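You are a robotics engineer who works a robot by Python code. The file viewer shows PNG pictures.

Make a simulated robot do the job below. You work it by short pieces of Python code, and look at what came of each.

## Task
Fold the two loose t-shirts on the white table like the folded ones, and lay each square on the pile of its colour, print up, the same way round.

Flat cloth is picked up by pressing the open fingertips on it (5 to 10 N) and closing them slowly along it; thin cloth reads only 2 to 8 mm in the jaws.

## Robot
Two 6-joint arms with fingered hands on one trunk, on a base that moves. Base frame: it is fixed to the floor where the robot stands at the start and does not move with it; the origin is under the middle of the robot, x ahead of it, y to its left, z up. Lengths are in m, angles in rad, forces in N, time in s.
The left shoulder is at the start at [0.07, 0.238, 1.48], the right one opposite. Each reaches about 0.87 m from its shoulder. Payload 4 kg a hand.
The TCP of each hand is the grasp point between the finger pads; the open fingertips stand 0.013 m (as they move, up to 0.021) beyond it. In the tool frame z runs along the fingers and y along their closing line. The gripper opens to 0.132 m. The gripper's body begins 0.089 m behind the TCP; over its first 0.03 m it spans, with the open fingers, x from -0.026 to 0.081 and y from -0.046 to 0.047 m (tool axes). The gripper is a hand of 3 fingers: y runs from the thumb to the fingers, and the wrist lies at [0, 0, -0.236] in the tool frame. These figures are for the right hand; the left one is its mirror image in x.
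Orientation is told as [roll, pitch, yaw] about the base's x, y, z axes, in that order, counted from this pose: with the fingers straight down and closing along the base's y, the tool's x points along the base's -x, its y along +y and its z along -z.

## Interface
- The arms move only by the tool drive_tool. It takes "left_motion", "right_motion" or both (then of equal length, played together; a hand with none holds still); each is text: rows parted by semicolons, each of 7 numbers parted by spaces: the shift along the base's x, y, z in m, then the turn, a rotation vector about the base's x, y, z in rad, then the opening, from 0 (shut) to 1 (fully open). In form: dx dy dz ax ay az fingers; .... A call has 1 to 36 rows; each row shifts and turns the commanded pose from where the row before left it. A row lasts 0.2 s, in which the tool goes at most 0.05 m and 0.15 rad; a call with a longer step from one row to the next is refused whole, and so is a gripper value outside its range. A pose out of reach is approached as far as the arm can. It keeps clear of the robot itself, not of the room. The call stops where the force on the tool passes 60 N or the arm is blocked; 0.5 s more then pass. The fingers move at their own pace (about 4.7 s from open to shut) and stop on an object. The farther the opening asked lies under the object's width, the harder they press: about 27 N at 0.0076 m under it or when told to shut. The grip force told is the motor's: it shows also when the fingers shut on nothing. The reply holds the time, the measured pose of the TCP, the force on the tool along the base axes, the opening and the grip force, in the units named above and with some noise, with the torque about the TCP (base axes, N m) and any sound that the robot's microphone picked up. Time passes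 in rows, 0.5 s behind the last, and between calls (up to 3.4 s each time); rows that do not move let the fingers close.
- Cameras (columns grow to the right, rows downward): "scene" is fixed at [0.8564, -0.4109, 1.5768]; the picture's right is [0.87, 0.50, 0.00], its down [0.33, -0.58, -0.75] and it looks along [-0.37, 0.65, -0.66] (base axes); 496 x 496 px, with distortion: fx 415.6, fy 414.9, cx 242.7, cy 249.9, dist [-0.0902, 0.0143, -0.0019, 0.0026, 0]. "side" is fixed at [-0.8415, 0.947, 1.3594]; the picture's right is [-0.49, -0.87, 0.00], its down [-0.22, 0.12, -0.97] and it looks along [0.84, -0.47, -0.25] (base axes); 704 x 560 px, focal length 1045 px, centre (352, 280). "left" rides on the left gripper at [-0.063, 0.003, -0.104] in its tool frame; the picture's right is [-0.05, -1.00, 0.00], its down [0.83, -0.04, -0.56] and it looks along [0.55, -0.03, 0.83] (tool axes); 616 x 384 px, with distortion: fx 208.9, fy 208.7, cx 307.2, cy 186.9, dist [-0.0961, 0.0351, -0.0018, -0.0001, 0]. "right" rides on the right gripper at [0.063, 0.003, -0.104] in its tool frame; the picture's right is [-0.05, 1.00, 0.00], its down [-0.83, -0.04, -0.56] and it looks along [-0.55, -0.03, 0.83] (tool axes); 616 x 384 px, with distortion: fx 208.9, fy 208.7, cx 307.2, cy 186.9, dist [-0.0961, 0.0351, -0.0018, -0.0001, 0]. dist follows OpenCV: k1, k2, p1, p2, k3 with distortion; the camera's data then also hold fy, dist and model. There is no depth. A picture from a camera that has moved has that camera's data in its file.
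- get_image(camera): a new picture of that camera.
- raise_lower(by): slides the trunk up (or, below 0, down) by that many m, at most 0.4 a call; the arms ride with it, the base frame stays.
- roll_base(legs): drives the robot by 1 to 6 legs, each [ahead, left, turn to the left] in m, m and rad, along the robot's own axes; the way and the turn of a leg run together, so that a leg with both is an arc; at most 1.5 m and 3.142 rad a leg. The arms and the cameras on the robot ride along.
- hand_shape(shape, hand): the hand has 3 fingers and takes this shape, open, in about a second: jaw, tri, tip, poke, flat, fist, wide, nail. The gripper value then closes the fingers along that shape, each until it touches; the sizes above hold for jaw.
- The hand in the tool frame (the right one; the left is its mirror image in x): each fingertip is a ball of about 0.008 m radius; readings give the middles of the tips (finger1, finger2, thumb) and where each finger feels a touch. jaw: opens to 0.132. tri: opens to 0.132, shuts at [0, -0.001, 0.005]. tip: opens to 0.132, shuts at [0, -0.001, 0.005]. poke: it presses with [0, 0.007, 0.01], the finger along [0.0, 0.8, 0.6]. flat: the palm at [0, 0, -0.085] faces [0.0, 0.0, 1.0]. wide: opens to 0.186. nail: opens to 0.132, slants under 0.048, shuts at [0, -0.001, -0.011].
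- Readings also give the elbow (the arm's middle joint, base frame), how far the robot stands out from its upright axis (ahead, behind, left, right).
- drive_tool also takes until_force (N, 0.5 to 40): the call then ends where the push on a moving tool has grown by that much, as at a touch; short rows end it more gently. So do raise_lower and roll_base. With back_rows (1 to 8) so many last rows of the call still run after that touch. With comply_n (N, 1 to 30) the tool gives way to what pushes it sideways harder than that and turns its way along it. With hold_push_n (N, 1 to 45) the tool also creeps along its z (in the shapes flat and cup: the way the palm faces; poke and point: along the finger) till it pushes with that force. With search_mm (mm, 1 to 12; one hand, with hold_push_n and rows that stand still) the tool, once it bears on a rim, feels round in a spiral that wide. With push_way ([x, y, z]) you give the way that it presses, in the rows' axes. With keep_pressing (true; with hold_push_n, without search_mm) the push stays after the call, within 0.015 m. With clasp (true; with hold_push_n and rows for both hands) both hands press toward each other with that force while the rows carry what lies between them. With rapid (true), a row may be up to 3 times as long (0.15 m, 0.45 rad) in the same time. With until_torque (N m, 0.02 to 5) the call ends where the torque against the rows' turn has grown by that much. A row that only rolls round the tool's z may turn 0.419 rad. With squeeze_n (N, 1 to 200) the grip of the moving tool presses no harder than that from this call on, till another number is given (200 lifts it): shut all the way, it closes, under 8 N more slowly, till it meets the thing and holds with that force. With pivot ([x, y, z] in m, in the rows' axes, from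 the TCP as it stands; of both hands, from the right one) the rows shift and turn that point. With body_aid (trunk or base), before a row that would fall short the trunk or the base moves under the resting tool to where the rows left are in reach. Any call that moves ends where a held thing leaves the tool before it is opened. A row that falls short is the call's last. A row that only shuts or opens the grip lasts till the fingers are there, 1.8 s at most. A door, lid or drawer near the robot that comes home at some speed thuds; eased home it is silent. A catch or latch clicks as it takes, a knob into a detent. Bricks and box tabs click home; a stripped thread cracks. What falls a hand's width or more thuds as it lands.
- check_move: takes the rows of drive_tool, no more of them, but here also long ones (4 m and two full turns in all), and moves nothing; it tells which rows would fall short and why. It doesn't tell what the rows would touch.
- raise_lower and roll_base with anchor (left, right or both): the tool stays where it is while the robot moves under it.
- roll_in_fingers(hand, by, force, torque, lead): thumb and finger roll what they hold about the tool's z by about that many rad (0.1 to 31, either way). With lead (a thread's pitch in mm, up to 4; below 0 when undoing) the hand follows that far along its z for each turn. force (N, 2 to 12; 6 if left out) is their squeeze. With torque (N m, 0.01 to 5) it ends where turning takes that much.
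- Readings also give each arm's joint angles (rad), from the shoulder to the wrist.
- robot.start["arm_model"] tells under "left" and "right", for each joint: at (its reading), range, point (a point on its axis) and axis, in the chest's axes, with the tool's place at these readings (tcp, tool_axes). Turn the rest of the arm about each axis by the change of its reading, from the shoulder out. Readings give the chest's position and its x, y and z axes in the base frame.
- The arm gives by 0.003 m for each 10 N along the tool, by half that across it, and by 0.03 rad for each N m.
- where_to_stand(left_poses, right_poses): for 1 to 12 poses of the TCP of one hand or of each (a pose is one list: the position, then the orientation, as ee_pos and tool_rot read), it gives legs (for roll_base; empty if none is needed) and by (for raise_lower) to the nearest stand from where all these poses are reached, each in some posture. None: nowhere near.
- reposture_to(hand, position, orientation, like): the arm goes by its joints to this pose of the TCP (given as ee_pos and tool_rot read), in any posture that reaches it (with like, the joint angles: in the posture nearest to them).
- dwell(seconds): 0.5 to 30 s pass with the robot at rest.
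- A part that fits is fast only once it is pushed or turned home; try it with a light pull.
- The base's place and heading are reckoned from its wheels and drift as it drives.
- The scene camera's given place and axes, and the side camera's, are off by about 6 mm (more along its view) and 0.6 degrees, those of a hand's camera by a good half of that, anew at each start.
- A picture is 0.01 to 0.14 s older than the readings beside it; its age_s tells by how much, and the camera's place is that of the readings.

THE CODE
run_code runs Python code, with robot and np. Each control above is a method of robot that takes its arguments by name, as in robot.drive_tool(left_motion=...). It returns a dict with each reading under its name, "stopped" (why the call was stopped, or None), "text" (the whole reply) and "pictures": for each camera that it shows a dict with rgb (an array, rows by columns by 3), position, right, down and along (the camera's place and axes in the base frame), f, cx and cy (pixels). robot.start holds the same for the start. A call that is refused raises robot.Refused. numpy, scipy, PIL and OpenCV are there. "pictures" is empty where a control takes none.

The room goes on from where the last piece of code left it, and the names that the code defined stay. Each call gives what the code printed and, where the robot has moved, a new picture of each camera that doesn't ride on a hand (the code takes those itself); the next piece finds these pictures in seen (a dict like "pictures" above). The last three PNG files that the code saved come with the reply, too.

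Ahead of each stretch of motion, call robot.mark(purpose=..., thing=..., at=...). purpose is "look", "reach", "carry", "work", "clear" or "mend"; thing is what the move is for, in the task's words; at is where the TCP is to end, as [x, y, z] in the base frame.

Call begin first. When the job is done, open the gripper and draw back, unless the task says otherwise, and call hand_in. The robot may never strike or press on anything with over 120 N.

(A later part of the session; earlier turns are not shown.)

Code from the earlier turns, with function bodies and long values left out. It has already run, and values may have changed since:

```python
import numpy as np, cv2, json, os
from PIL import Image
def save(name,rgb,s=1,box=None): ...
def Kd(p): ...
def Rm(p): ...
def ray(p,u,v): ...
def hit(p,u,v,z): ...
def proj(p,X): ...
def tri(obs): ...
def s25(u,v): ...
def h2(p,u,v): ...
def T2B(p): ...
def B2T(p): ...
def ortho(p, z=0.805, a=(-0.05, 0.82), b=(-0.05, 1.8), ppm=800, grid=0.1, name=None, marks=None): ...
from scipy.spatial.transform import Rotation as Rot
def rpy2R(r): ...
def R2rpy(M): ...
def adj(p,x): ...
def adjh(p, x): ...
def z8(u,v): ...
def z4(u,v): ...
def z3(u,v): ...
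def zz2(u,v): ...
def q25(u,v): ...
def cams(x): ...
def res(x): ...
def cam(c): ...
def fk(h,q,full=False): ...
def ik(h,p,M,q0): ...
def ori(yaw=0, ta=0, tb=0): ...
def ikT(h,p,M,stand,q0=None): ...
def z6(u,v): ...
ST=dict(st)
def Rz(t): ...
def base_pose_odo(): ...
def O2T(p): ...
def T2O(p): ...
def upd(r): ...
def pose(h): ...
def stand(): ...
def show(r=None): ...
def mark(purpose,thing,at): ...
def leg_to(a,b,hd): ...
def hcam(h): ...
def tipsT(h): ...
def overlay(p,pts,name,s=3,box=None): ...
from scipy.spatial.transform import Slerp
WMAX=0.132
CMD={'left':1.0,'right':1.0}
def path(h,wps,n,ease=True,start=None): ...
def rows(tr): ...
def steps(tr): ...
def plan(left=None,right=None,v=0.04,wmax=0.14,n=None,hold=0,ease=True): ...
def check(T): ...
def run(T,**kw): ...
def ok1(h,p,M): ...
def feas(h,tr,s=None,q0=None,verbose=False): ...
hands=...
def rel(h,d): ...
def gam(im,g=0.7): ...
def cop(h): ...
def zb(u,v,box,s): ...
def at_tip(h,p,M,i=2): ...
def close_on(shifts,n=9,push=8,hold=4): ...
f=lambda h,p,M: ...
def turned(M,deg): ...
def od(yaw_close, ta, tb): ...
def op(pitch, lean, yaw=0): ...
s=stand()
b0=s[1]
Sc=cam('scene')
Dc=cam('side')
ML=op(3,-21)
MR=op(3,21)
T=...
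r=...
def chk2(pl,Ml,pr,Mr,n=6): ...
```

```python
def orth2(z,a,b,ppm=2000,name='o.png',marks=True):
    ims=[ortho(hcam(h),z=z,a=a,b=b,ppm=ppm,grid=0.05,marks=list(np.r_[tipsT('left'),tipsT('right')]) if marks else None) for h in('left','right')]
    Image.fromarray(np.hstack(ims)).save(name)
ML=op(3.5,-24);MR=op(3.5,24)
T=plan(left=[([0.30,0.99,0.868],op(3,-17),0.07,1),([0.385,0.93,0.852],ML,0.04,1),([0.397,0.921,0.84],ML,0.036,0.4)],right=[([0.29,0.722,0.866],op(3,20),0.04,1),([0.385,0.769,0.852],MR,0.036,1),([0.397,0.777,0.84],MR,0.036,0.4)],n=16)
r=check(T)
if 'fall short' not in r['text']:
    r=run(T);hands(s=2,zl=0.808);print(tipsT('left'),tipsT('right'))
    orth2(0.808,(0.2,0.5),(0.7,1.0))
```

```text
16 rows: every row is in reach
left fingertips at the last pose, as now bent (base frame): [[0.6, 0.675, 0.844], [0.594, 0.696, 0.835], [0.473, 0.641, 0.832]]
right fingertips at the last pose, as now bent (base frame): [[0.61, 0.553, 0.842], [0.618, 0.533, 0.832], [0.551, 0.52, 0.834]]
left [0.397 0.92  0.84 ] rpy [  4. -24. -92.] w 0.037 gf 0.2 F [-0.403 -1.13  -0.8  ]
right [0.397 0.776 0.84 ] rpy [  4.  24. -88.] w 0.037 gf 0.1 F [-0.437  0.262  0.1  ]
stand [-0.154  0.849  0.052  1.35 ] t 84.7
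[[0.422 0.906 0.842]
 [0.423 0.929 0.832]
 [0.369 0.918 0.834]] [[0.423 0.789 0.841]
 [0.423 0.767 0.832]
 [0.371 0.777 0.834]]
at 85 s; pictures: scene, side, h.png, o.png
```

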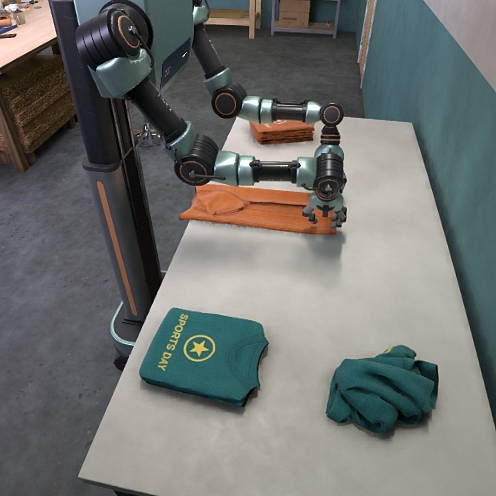

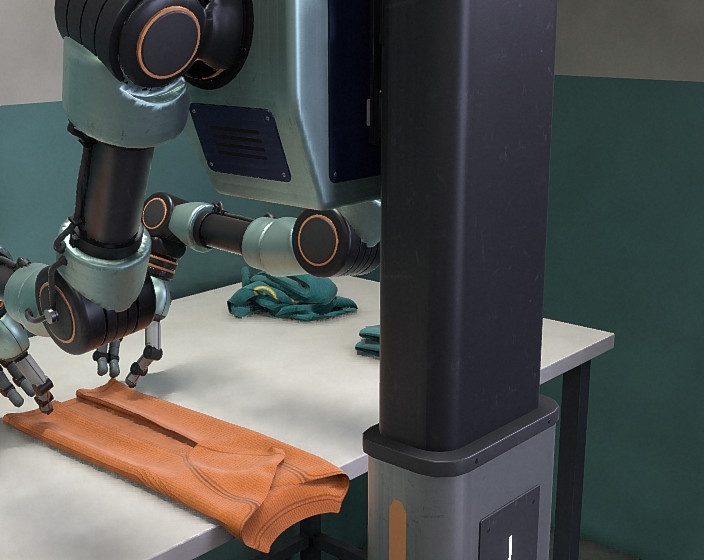

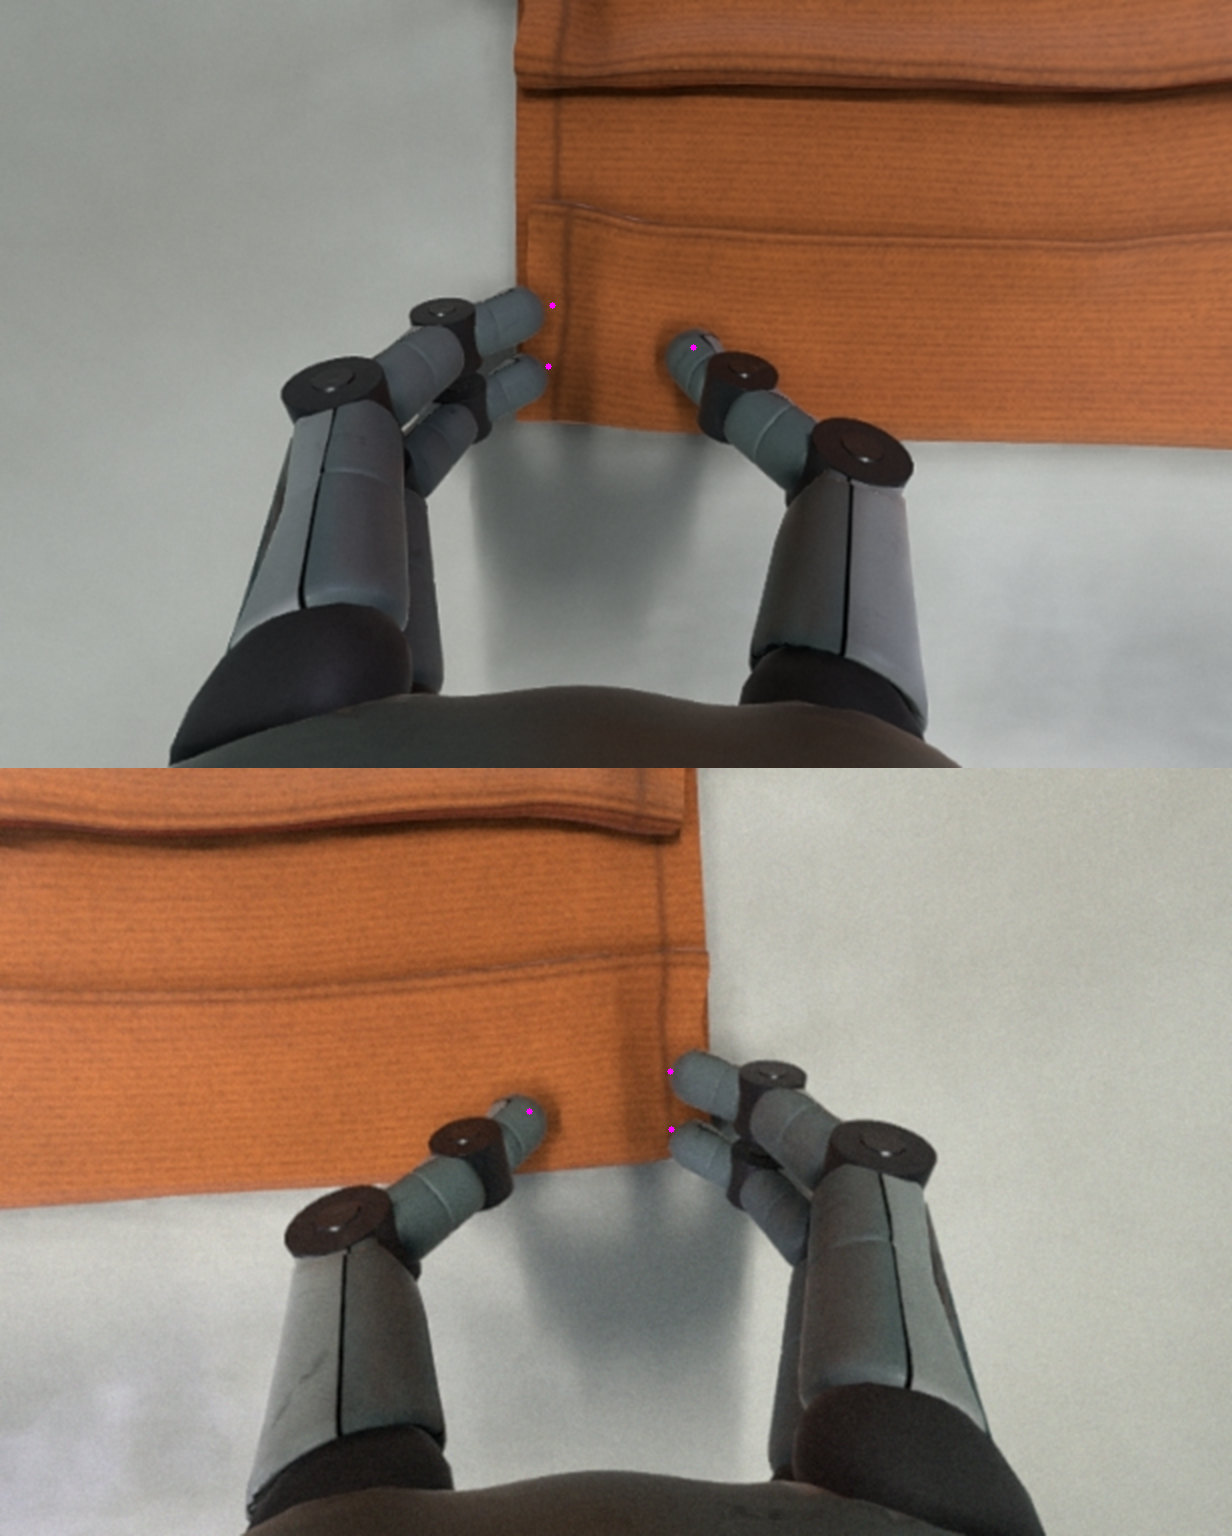

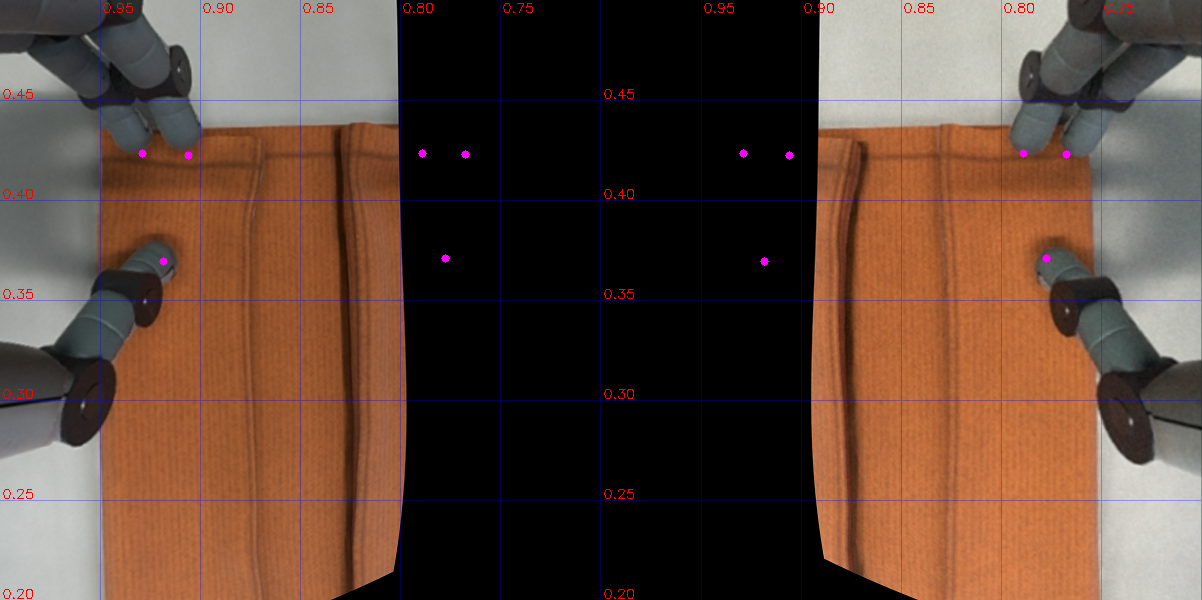

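```python
r=run(plan(left=[([0.401,0.925,0.822],None,None)],right=[([0.401,0.779,0.822],None,None)],n=4))
r=run(plan(left=[(None,None,None)],right=[(None,None,None)],n=5),hold_push_n=8)
cop('left');cop('right');print(tipsT('left'),tipsT('right'));hands(s=1.5)
```

```text
left [0.401 0.925 0.822] rpy [  4. -24. -92.] w 0.037 gf 0.0 F [-0.275 -1.07  -0.3  ]
right [0.402 0.779 0.822] rpy [  4.  24. -88.] w 0.037 gf 0.1 F [-0.666 -0.081  0.7  ]
stand [-0.154  0.849  0.052  1.35 ] t 86.3
left [0.402 0.922 0.819] rpy [  4. -24. -92.] w 0.0355 gf 0.0 F [-0.801  1.028  9.2  ]
right [0.402 0.781 0.82 ] rpy [  4.  24. -88.] w 0.037 gf 0.0 F [-0.779 -0.996  7.1  ]
stand [-0.154  0.849  0.052  1.35 ] t 87.8
left centre of pressure (da,db) [0.025 0.022]
right centre of pressure (da,db) [ 0.027 -0.011]
[[0.428 0.908 0.822]
 [0.428 0.931 0.811]
 [0.375 0.92  0.813]] [[0.428 0.794 0.821]
 [0.428 0.772 0.813]
 [0.375 0.782 0.814]]
at 88 s; pictures: scene, side, h.png
```

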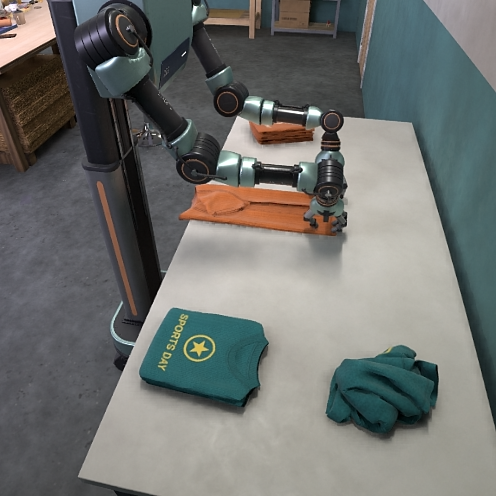

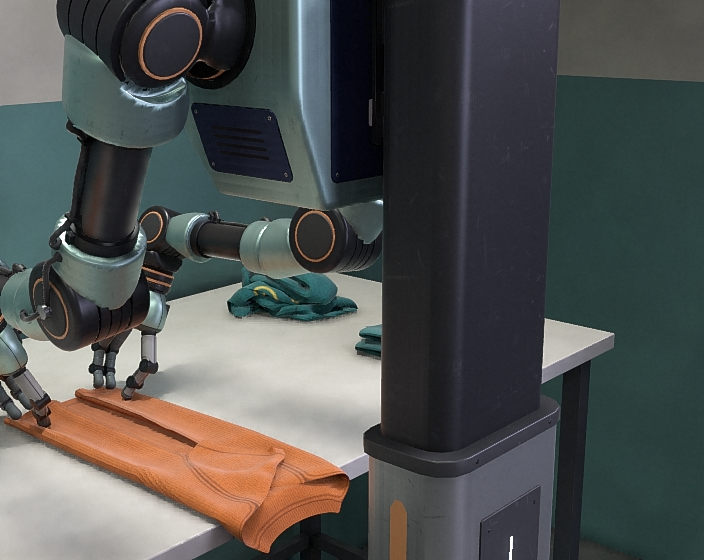

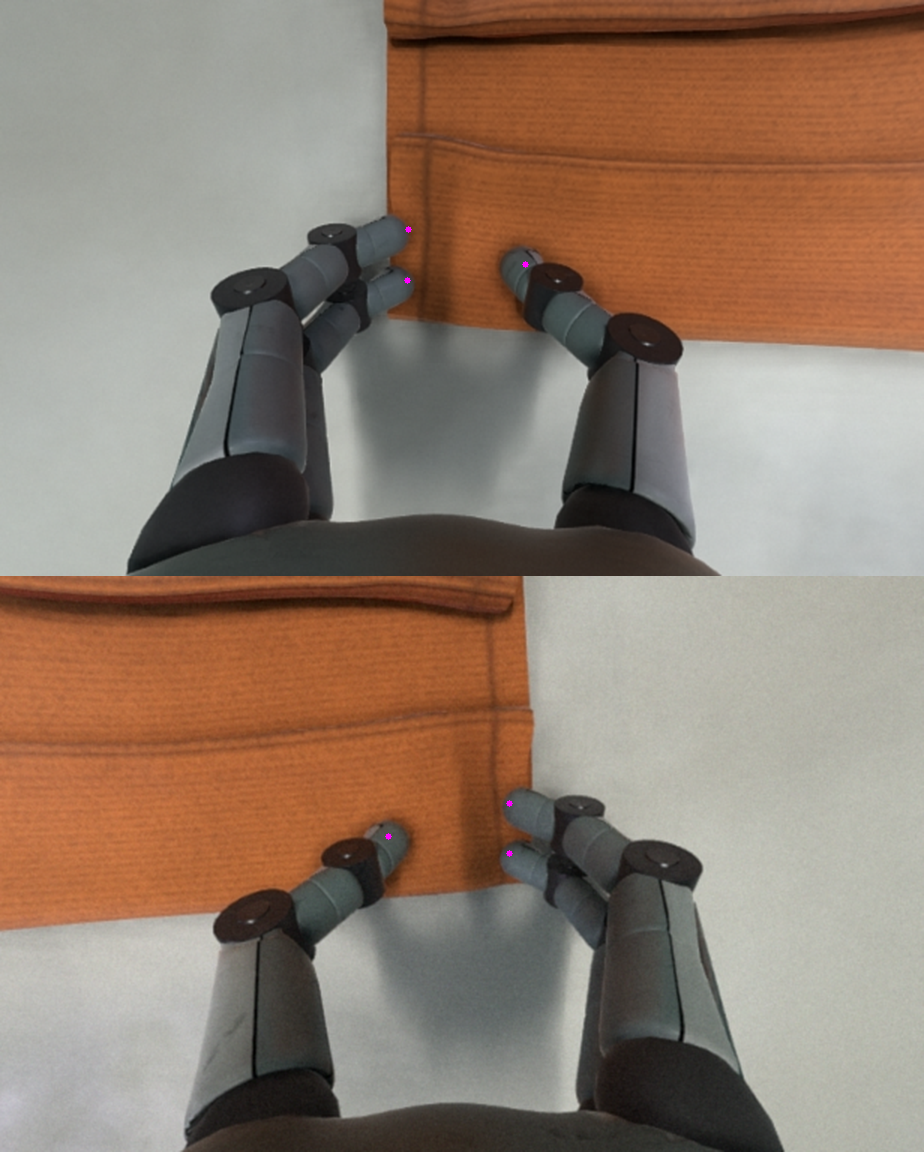

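```python
r=run(plan(left=[(None,op(7,-24),None)],right=[(None,op(6.7,24),None)],n=1,hold=3),hold_push_n=8)
cop('left');cop('right');print(tipsT('left'),tipsT('right'))
```

```text
left [0.402 0.921 0.819] rpy [  7. -24. -93.] w 0.0366 gf 0.0 F [-1.493 -0.318  8.   ]
right [0.402 0.782 0.82 ] rpy [  7.  24. -87.] w 0.0354 gf 0.1 F [-1.546 -1.36   8.4  ]
stand [-0.154  0.849  0.052  1.35 ] t 88.9
left centre of pressure (da,db) [0.006 0.017]
right centre of pressure (da,db) [-0.006 -0.004]
[[0.427 0.907 0.823]
 [0.428 0.929 0.812]
 [0.375 0.919 0.812]] [[0.428 0.795 0.822]
 [0.431 0.772 0.812]
 [0.376 0.782 0.813]]
at 89 s; pictures: scene, side
```

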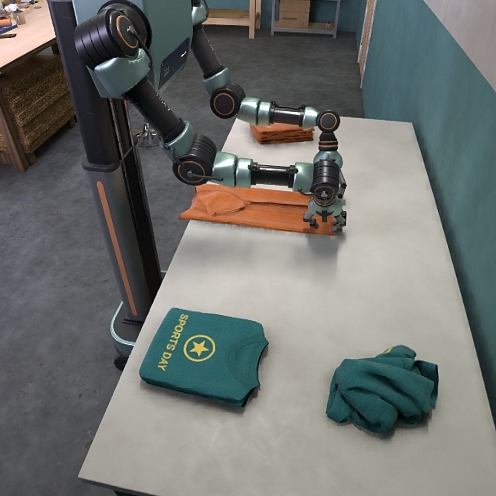

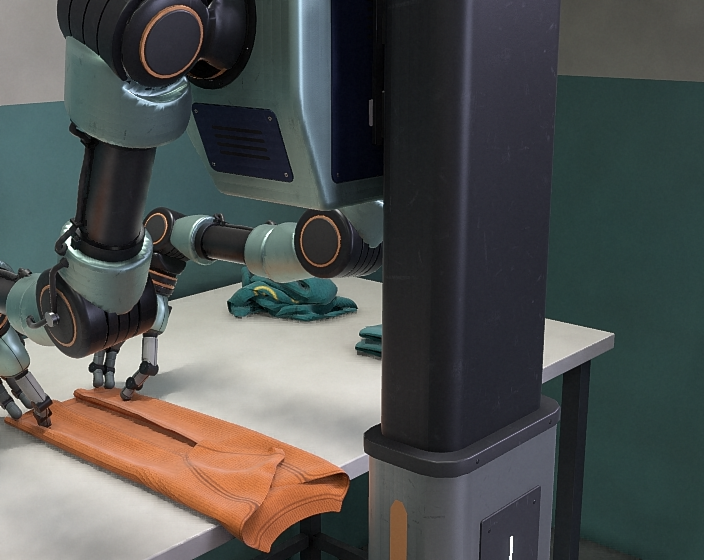

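```python
def close_on(shifts,n=10,push=8,hold=4,Mend=None):
    T={}
    for h,d in shifts.items():
        p0,M0=pose(h);w0=CMD[h]*WMAX;tr=[(p0,M0,w0)]
        M1=Mend[h] if Mend else M0;sl=Slerp([0,1],Rot.from_matrix([M0,M1]))
        for i in range(1,n+hold+1):
            u=min(1,i/(n-1))
            tr.append((p0+np.array(d,float)*u,sl(u).as_matrix(),w0*max(0,1-(i-1)/(n-1))))
        T[h]=tr
    return run(T,hold_push_n=push)
r=close_on({'left':[-0.019,0,0],'right':[-0.019,0,0]},n=11,Mend={'left':op(15,-25),'right':op(14,25)})
print(ST['left_fingertips'],ST['right_fingertips']);hands(s=2)
```

```text
left [0.386 0.92  0.817] rpy [ 17. -24. -97.] w 0.0065 gf 27.4 F [ 1.493  0.318 10.5  ]
right [0.385 0.784 0.817] rpy [ 16.  24. -84.] w 0.0085 gf 26.9 F [ 1.662 -0.698  8.3  ]
stand [-0.154  0.849  0.052  1.35 ] t 92.8
[[-0.0125, 0.0012, 0.001], [0.0121, 0.0124, 0.0044], [-0.0001, -0.0017, -0.0015]] [[0.0118, 0.0074, 0.0029], [-0.012, 0.009, 0.0031], [0.0, -0.0052, 0.0004]]
at 93 s; pictures: scene, side, h.png
```

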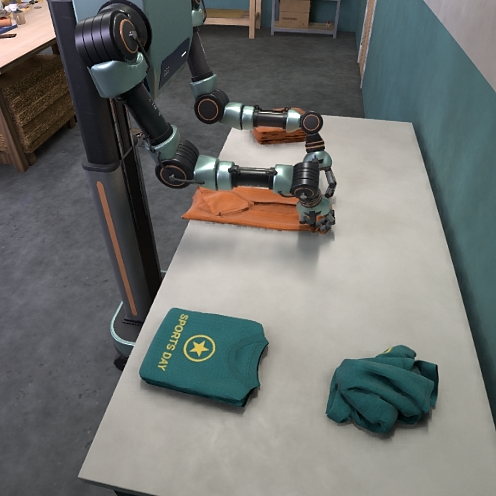

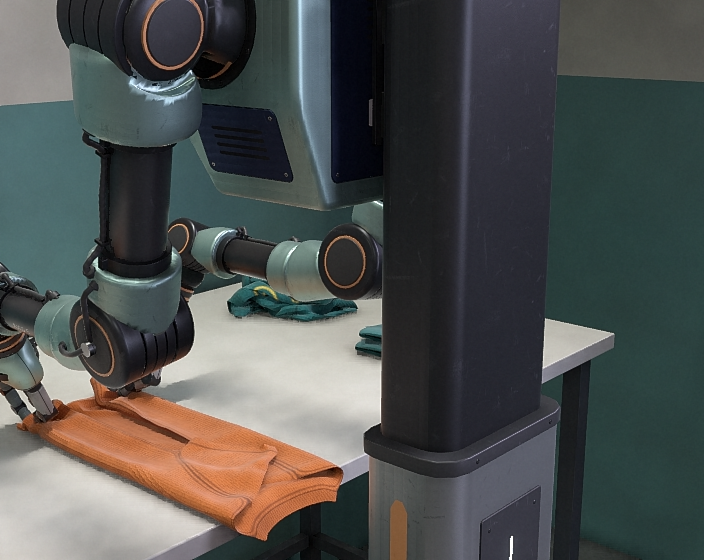

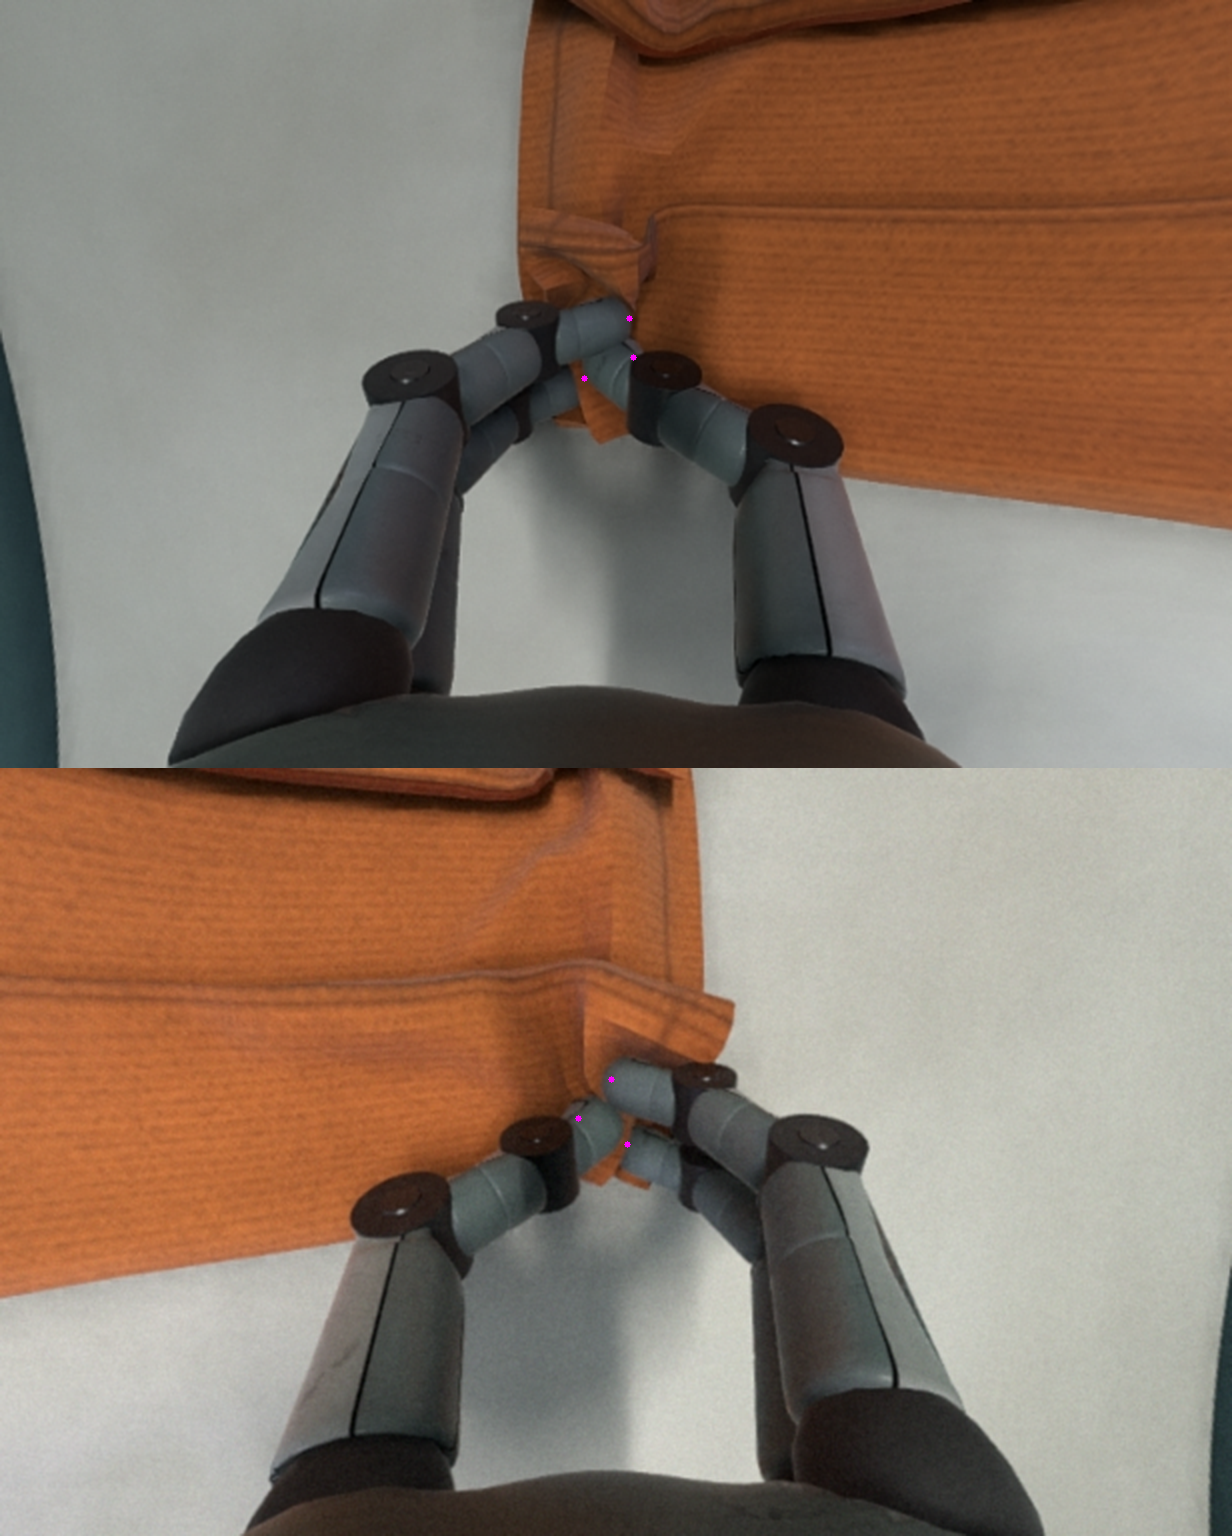

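```python
mark('work','orange t-shirt',[0.0,0.92,0.835])
bl,br=0.921,0.783
T=plan(left=[([0.372,bl,0.8195],None,0,0.8),([0.368,bl,0.86],op(14,-28),0,1),([0.345,bl,0.905],op(16,-33),0,1)],right=[([0.371,br,0.8195],None,0,0.8),([0.368,br,0.86],op(14,28),0,1),([0.345,br,0.905],op(16,33),0,1)],n=12)
for h in T: feas(h,T[h])
r=check(T)
if 'fall short' not in r['text']:
    r=run(T);hands(s=1.5)
```

```text
left max err 0.000  body margin -0.005  wrist margin 0.42  elbow min 1.36  elbow z min 1.04
right max err 0.000  body margin -0.024  wrist margin 0.42  elbow min 1.34  elbow z min 1.04
12 rows: every row is in reach
left fingertips at the last pose, as now bent (base frame): [[0.485, 0.638, 0.904], [0.493, 0.66, 0.892], [0.48, 0.648, 0.899]]
right fingertips at the last pose, as now bent (base frame): [[0.531, 0.531, 0.905], [0.543, 0.514, 0.893], [0.525, 0.517, 0.898]]
left [0.342 0.921 0.899] rpy [  18.  -32. -100.] w 0.005 gf 26.4 F [-0.315 -1.48  -1.4  ]
right [0.344 0.782 0.899] rpy [ 18.  32. -80.] w 0.0063 gf 26.8 F [-0.538 -0.021 -0.1  ]
stand [-0.154  0.849  0.052  1.35 ] t 95.7
at 96 s; pictures: scene, side, h.png
```

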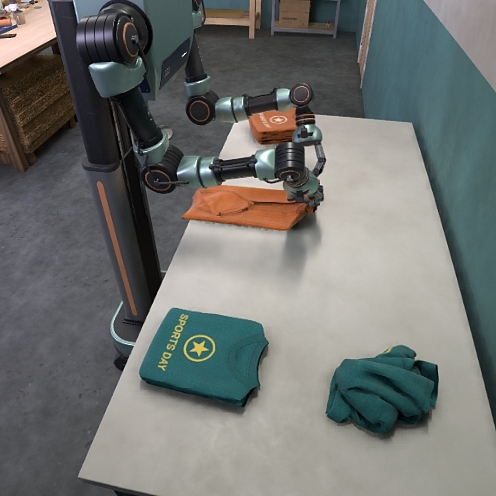

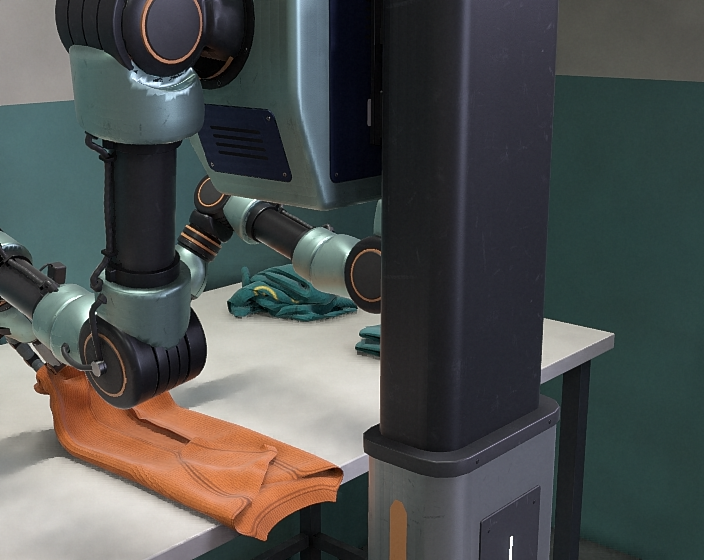

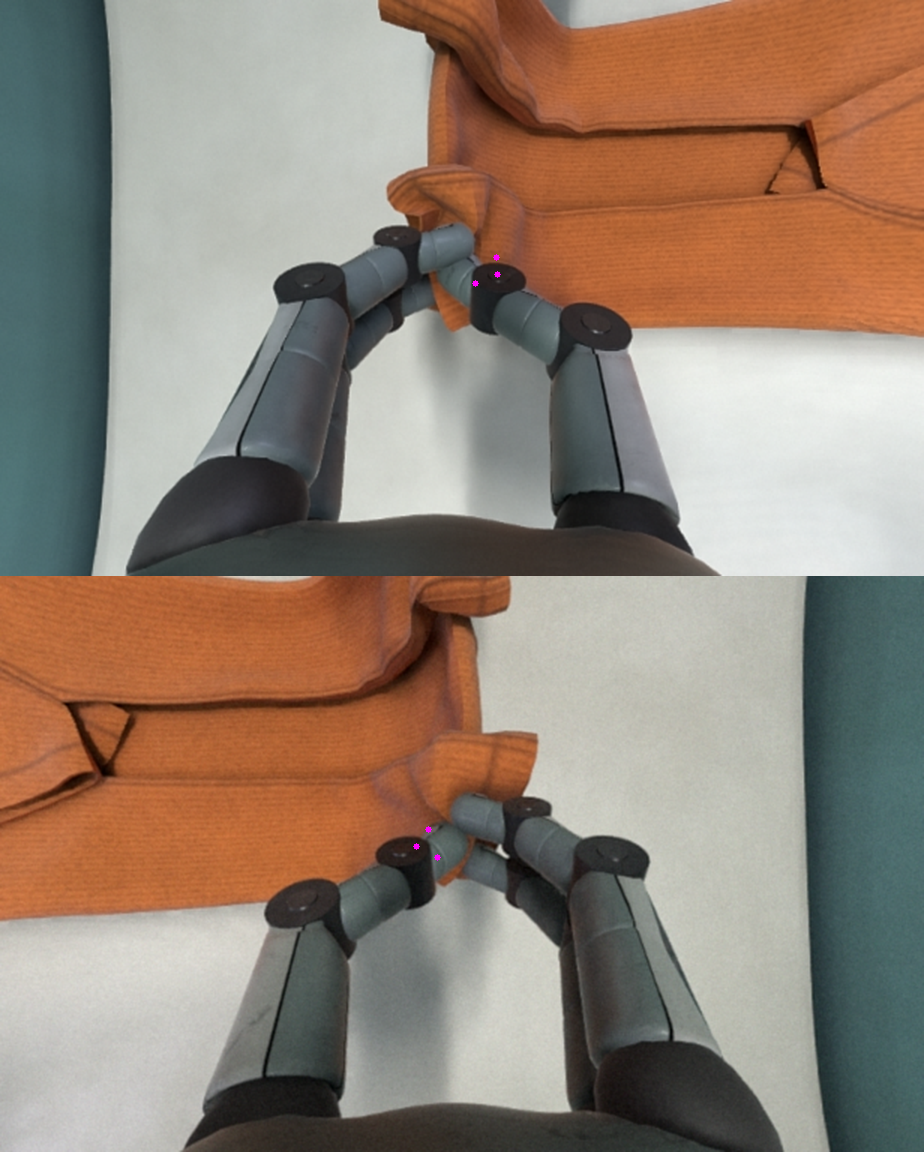

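```python
Lc=hcam('left');Rc=hcam('right');Dc=cam('side');Sc=cam('scene')
i1=np.array(Image.fromarray(gam(Lc['rgb'],0.8).astype(np.uint8)).crop((230,0,430,240)).resize((800,960),Image.LANCZOS))
i2=np.array(Image.fromarray(gam(Rc['rgb'],0.8).astype(np.uint8)).crop((190,0,390,240)).resize((800,960),Image.LANCZOS))
Image.fromarray(np.hstack([i1,i2])).save('a.png')
save('b.png',gam(Dc['rgb'],0.8),7,(10,340,190,470))
save('c.png',gam(Sc['rgb'],0.8),10,(250,150,350,240))
```

```text
at 96 s; pictures: a.png, b.png, c.png
```

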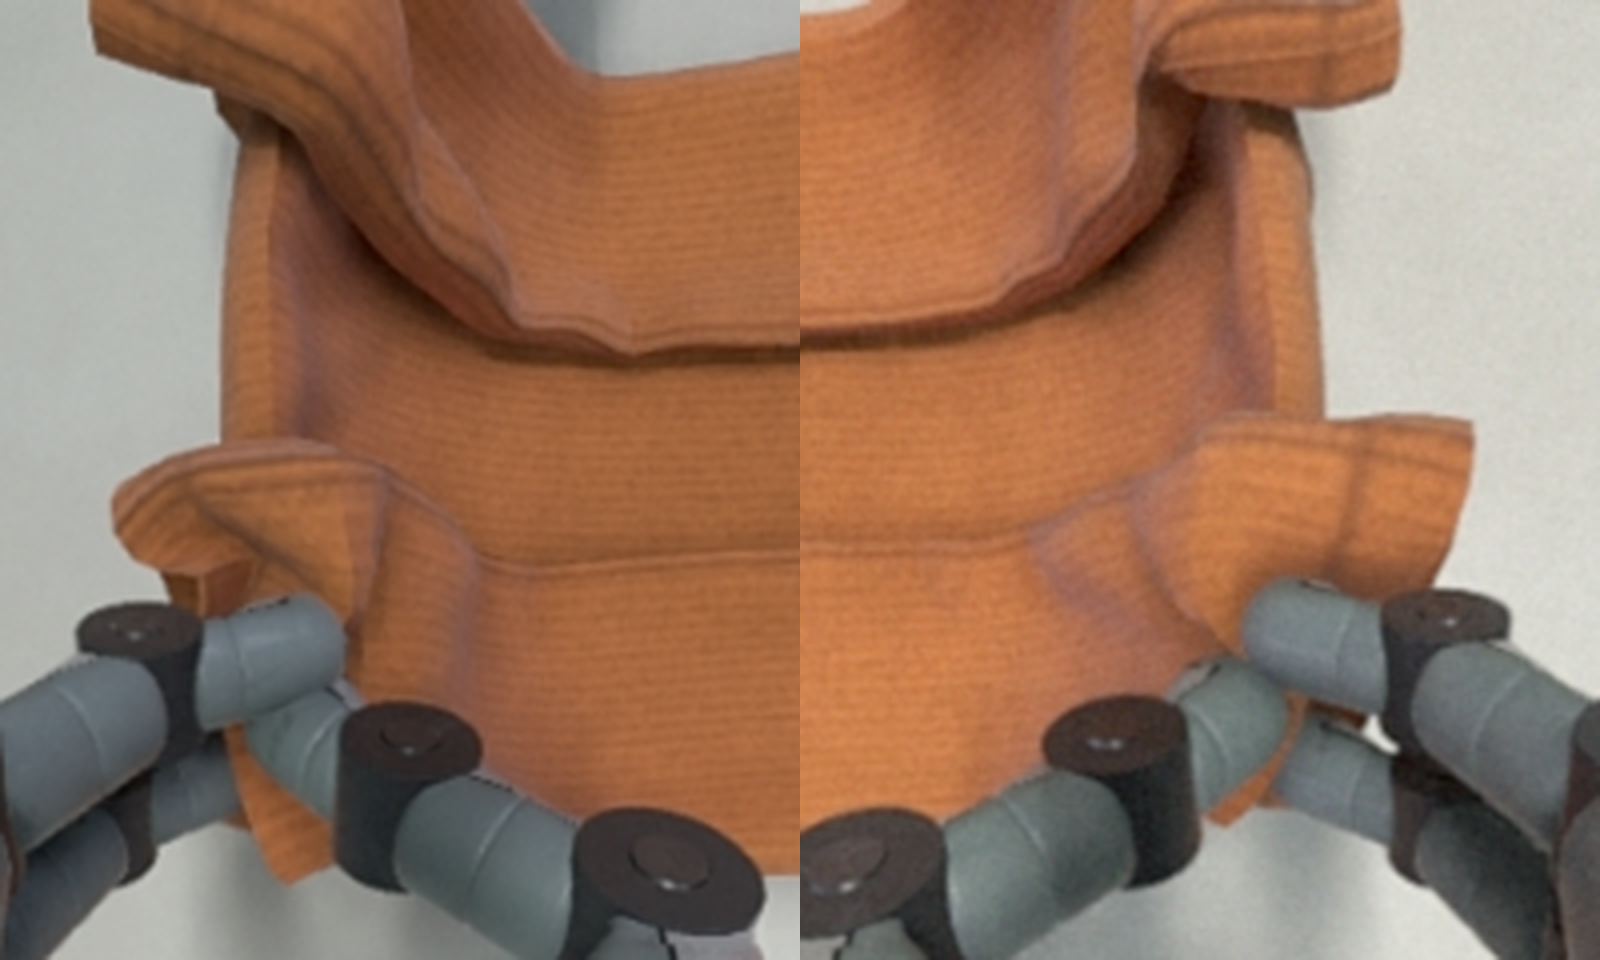

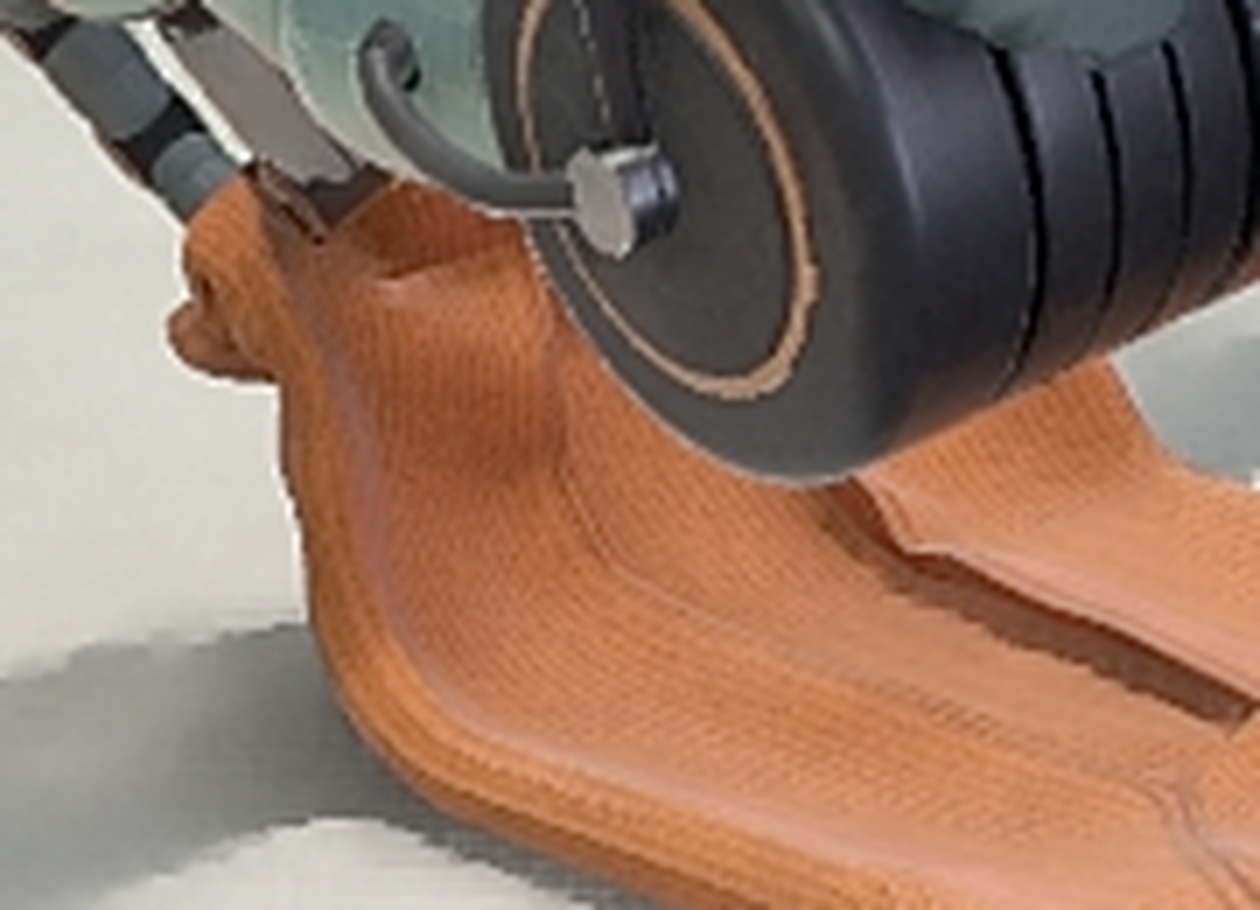

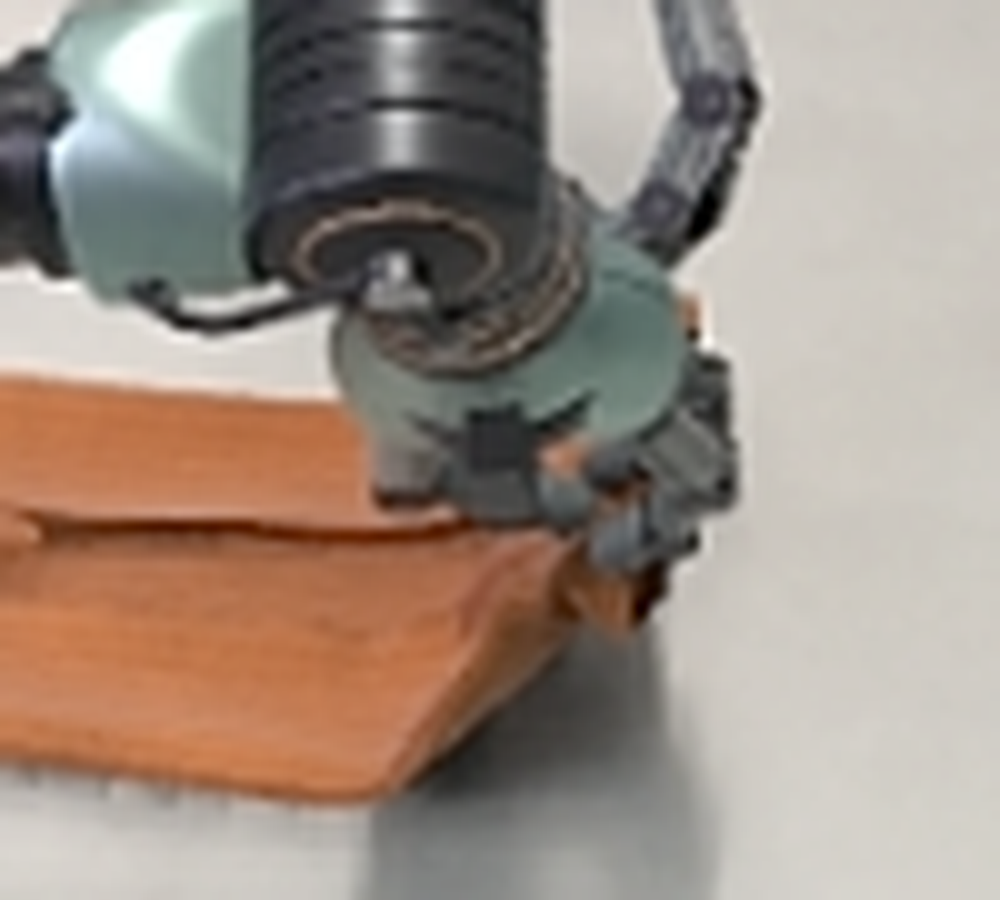

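```python
s=stand()
r=upd(robot.roll_base(legs=[[-0.265,0.0,0.0]]));show(r)
hands(s=1.5)
Sc=cam('scene');ortho(Sc,z=0.815,a=(-0.1,0.35),b=(0.65,1.05),ppm=1800,grid=0.05,name='a.png');
```

```text
left [0.074 0.919 0.899] rpy [  18.  -32. -100.] w 0.005 gf 26.7 F [-0.227 -1.83  -1.1  ]
right [0.076 0.782 0.898] rpy [ 18.  32. -80.] w 0.0063 gf 27.1 F [-0.283  0.101 -0.1  ]
stand [-0.421  0.847 -0.578  1.35 ] t 98.3
at 98 s; pictures: scene, side, h.png, a.png
```

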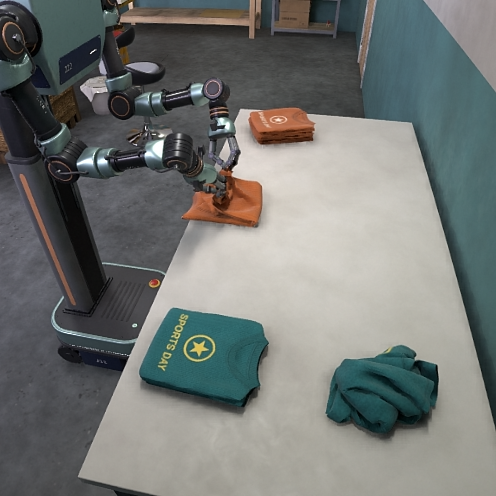

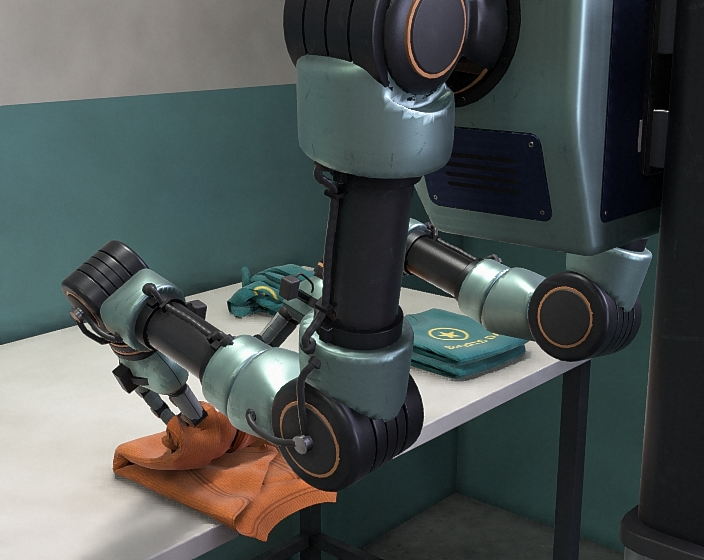

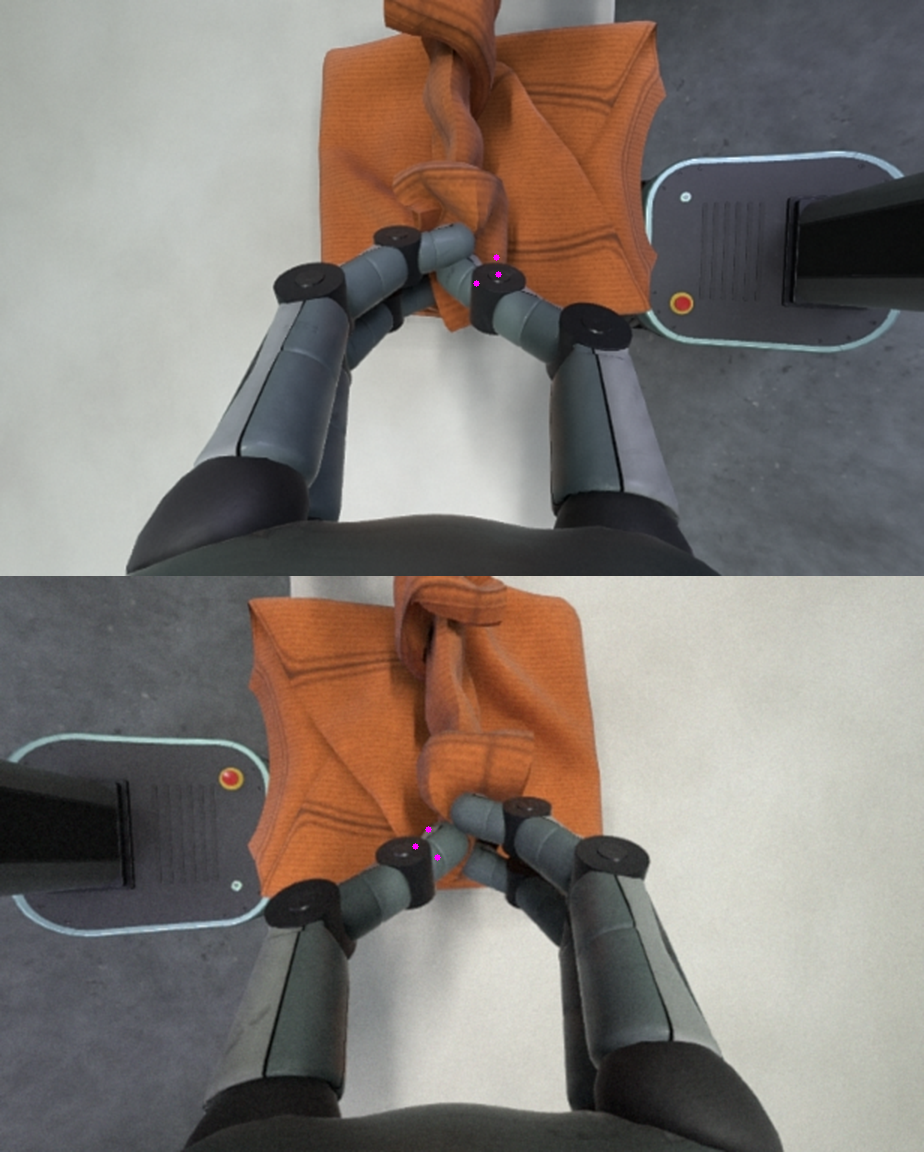

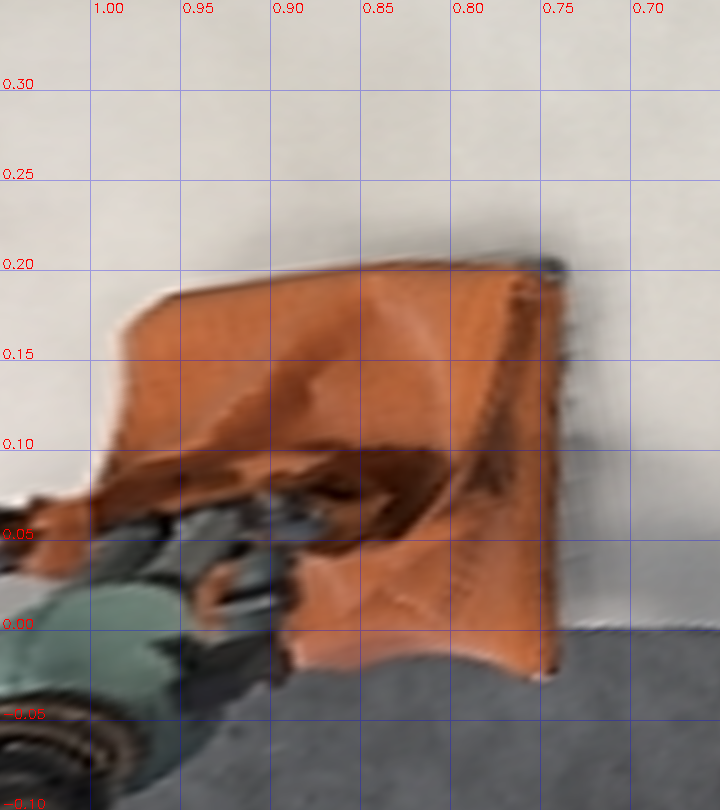

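```python
orth2(0.812,(-0.08,0.26),(0.72,1.0),ppm=2400)
save('b.png',gam(cam('side')['rgb'],0.8),6,(100,380,300,550))
```

```text
at 98 s; pictures: o.png, b.png
```

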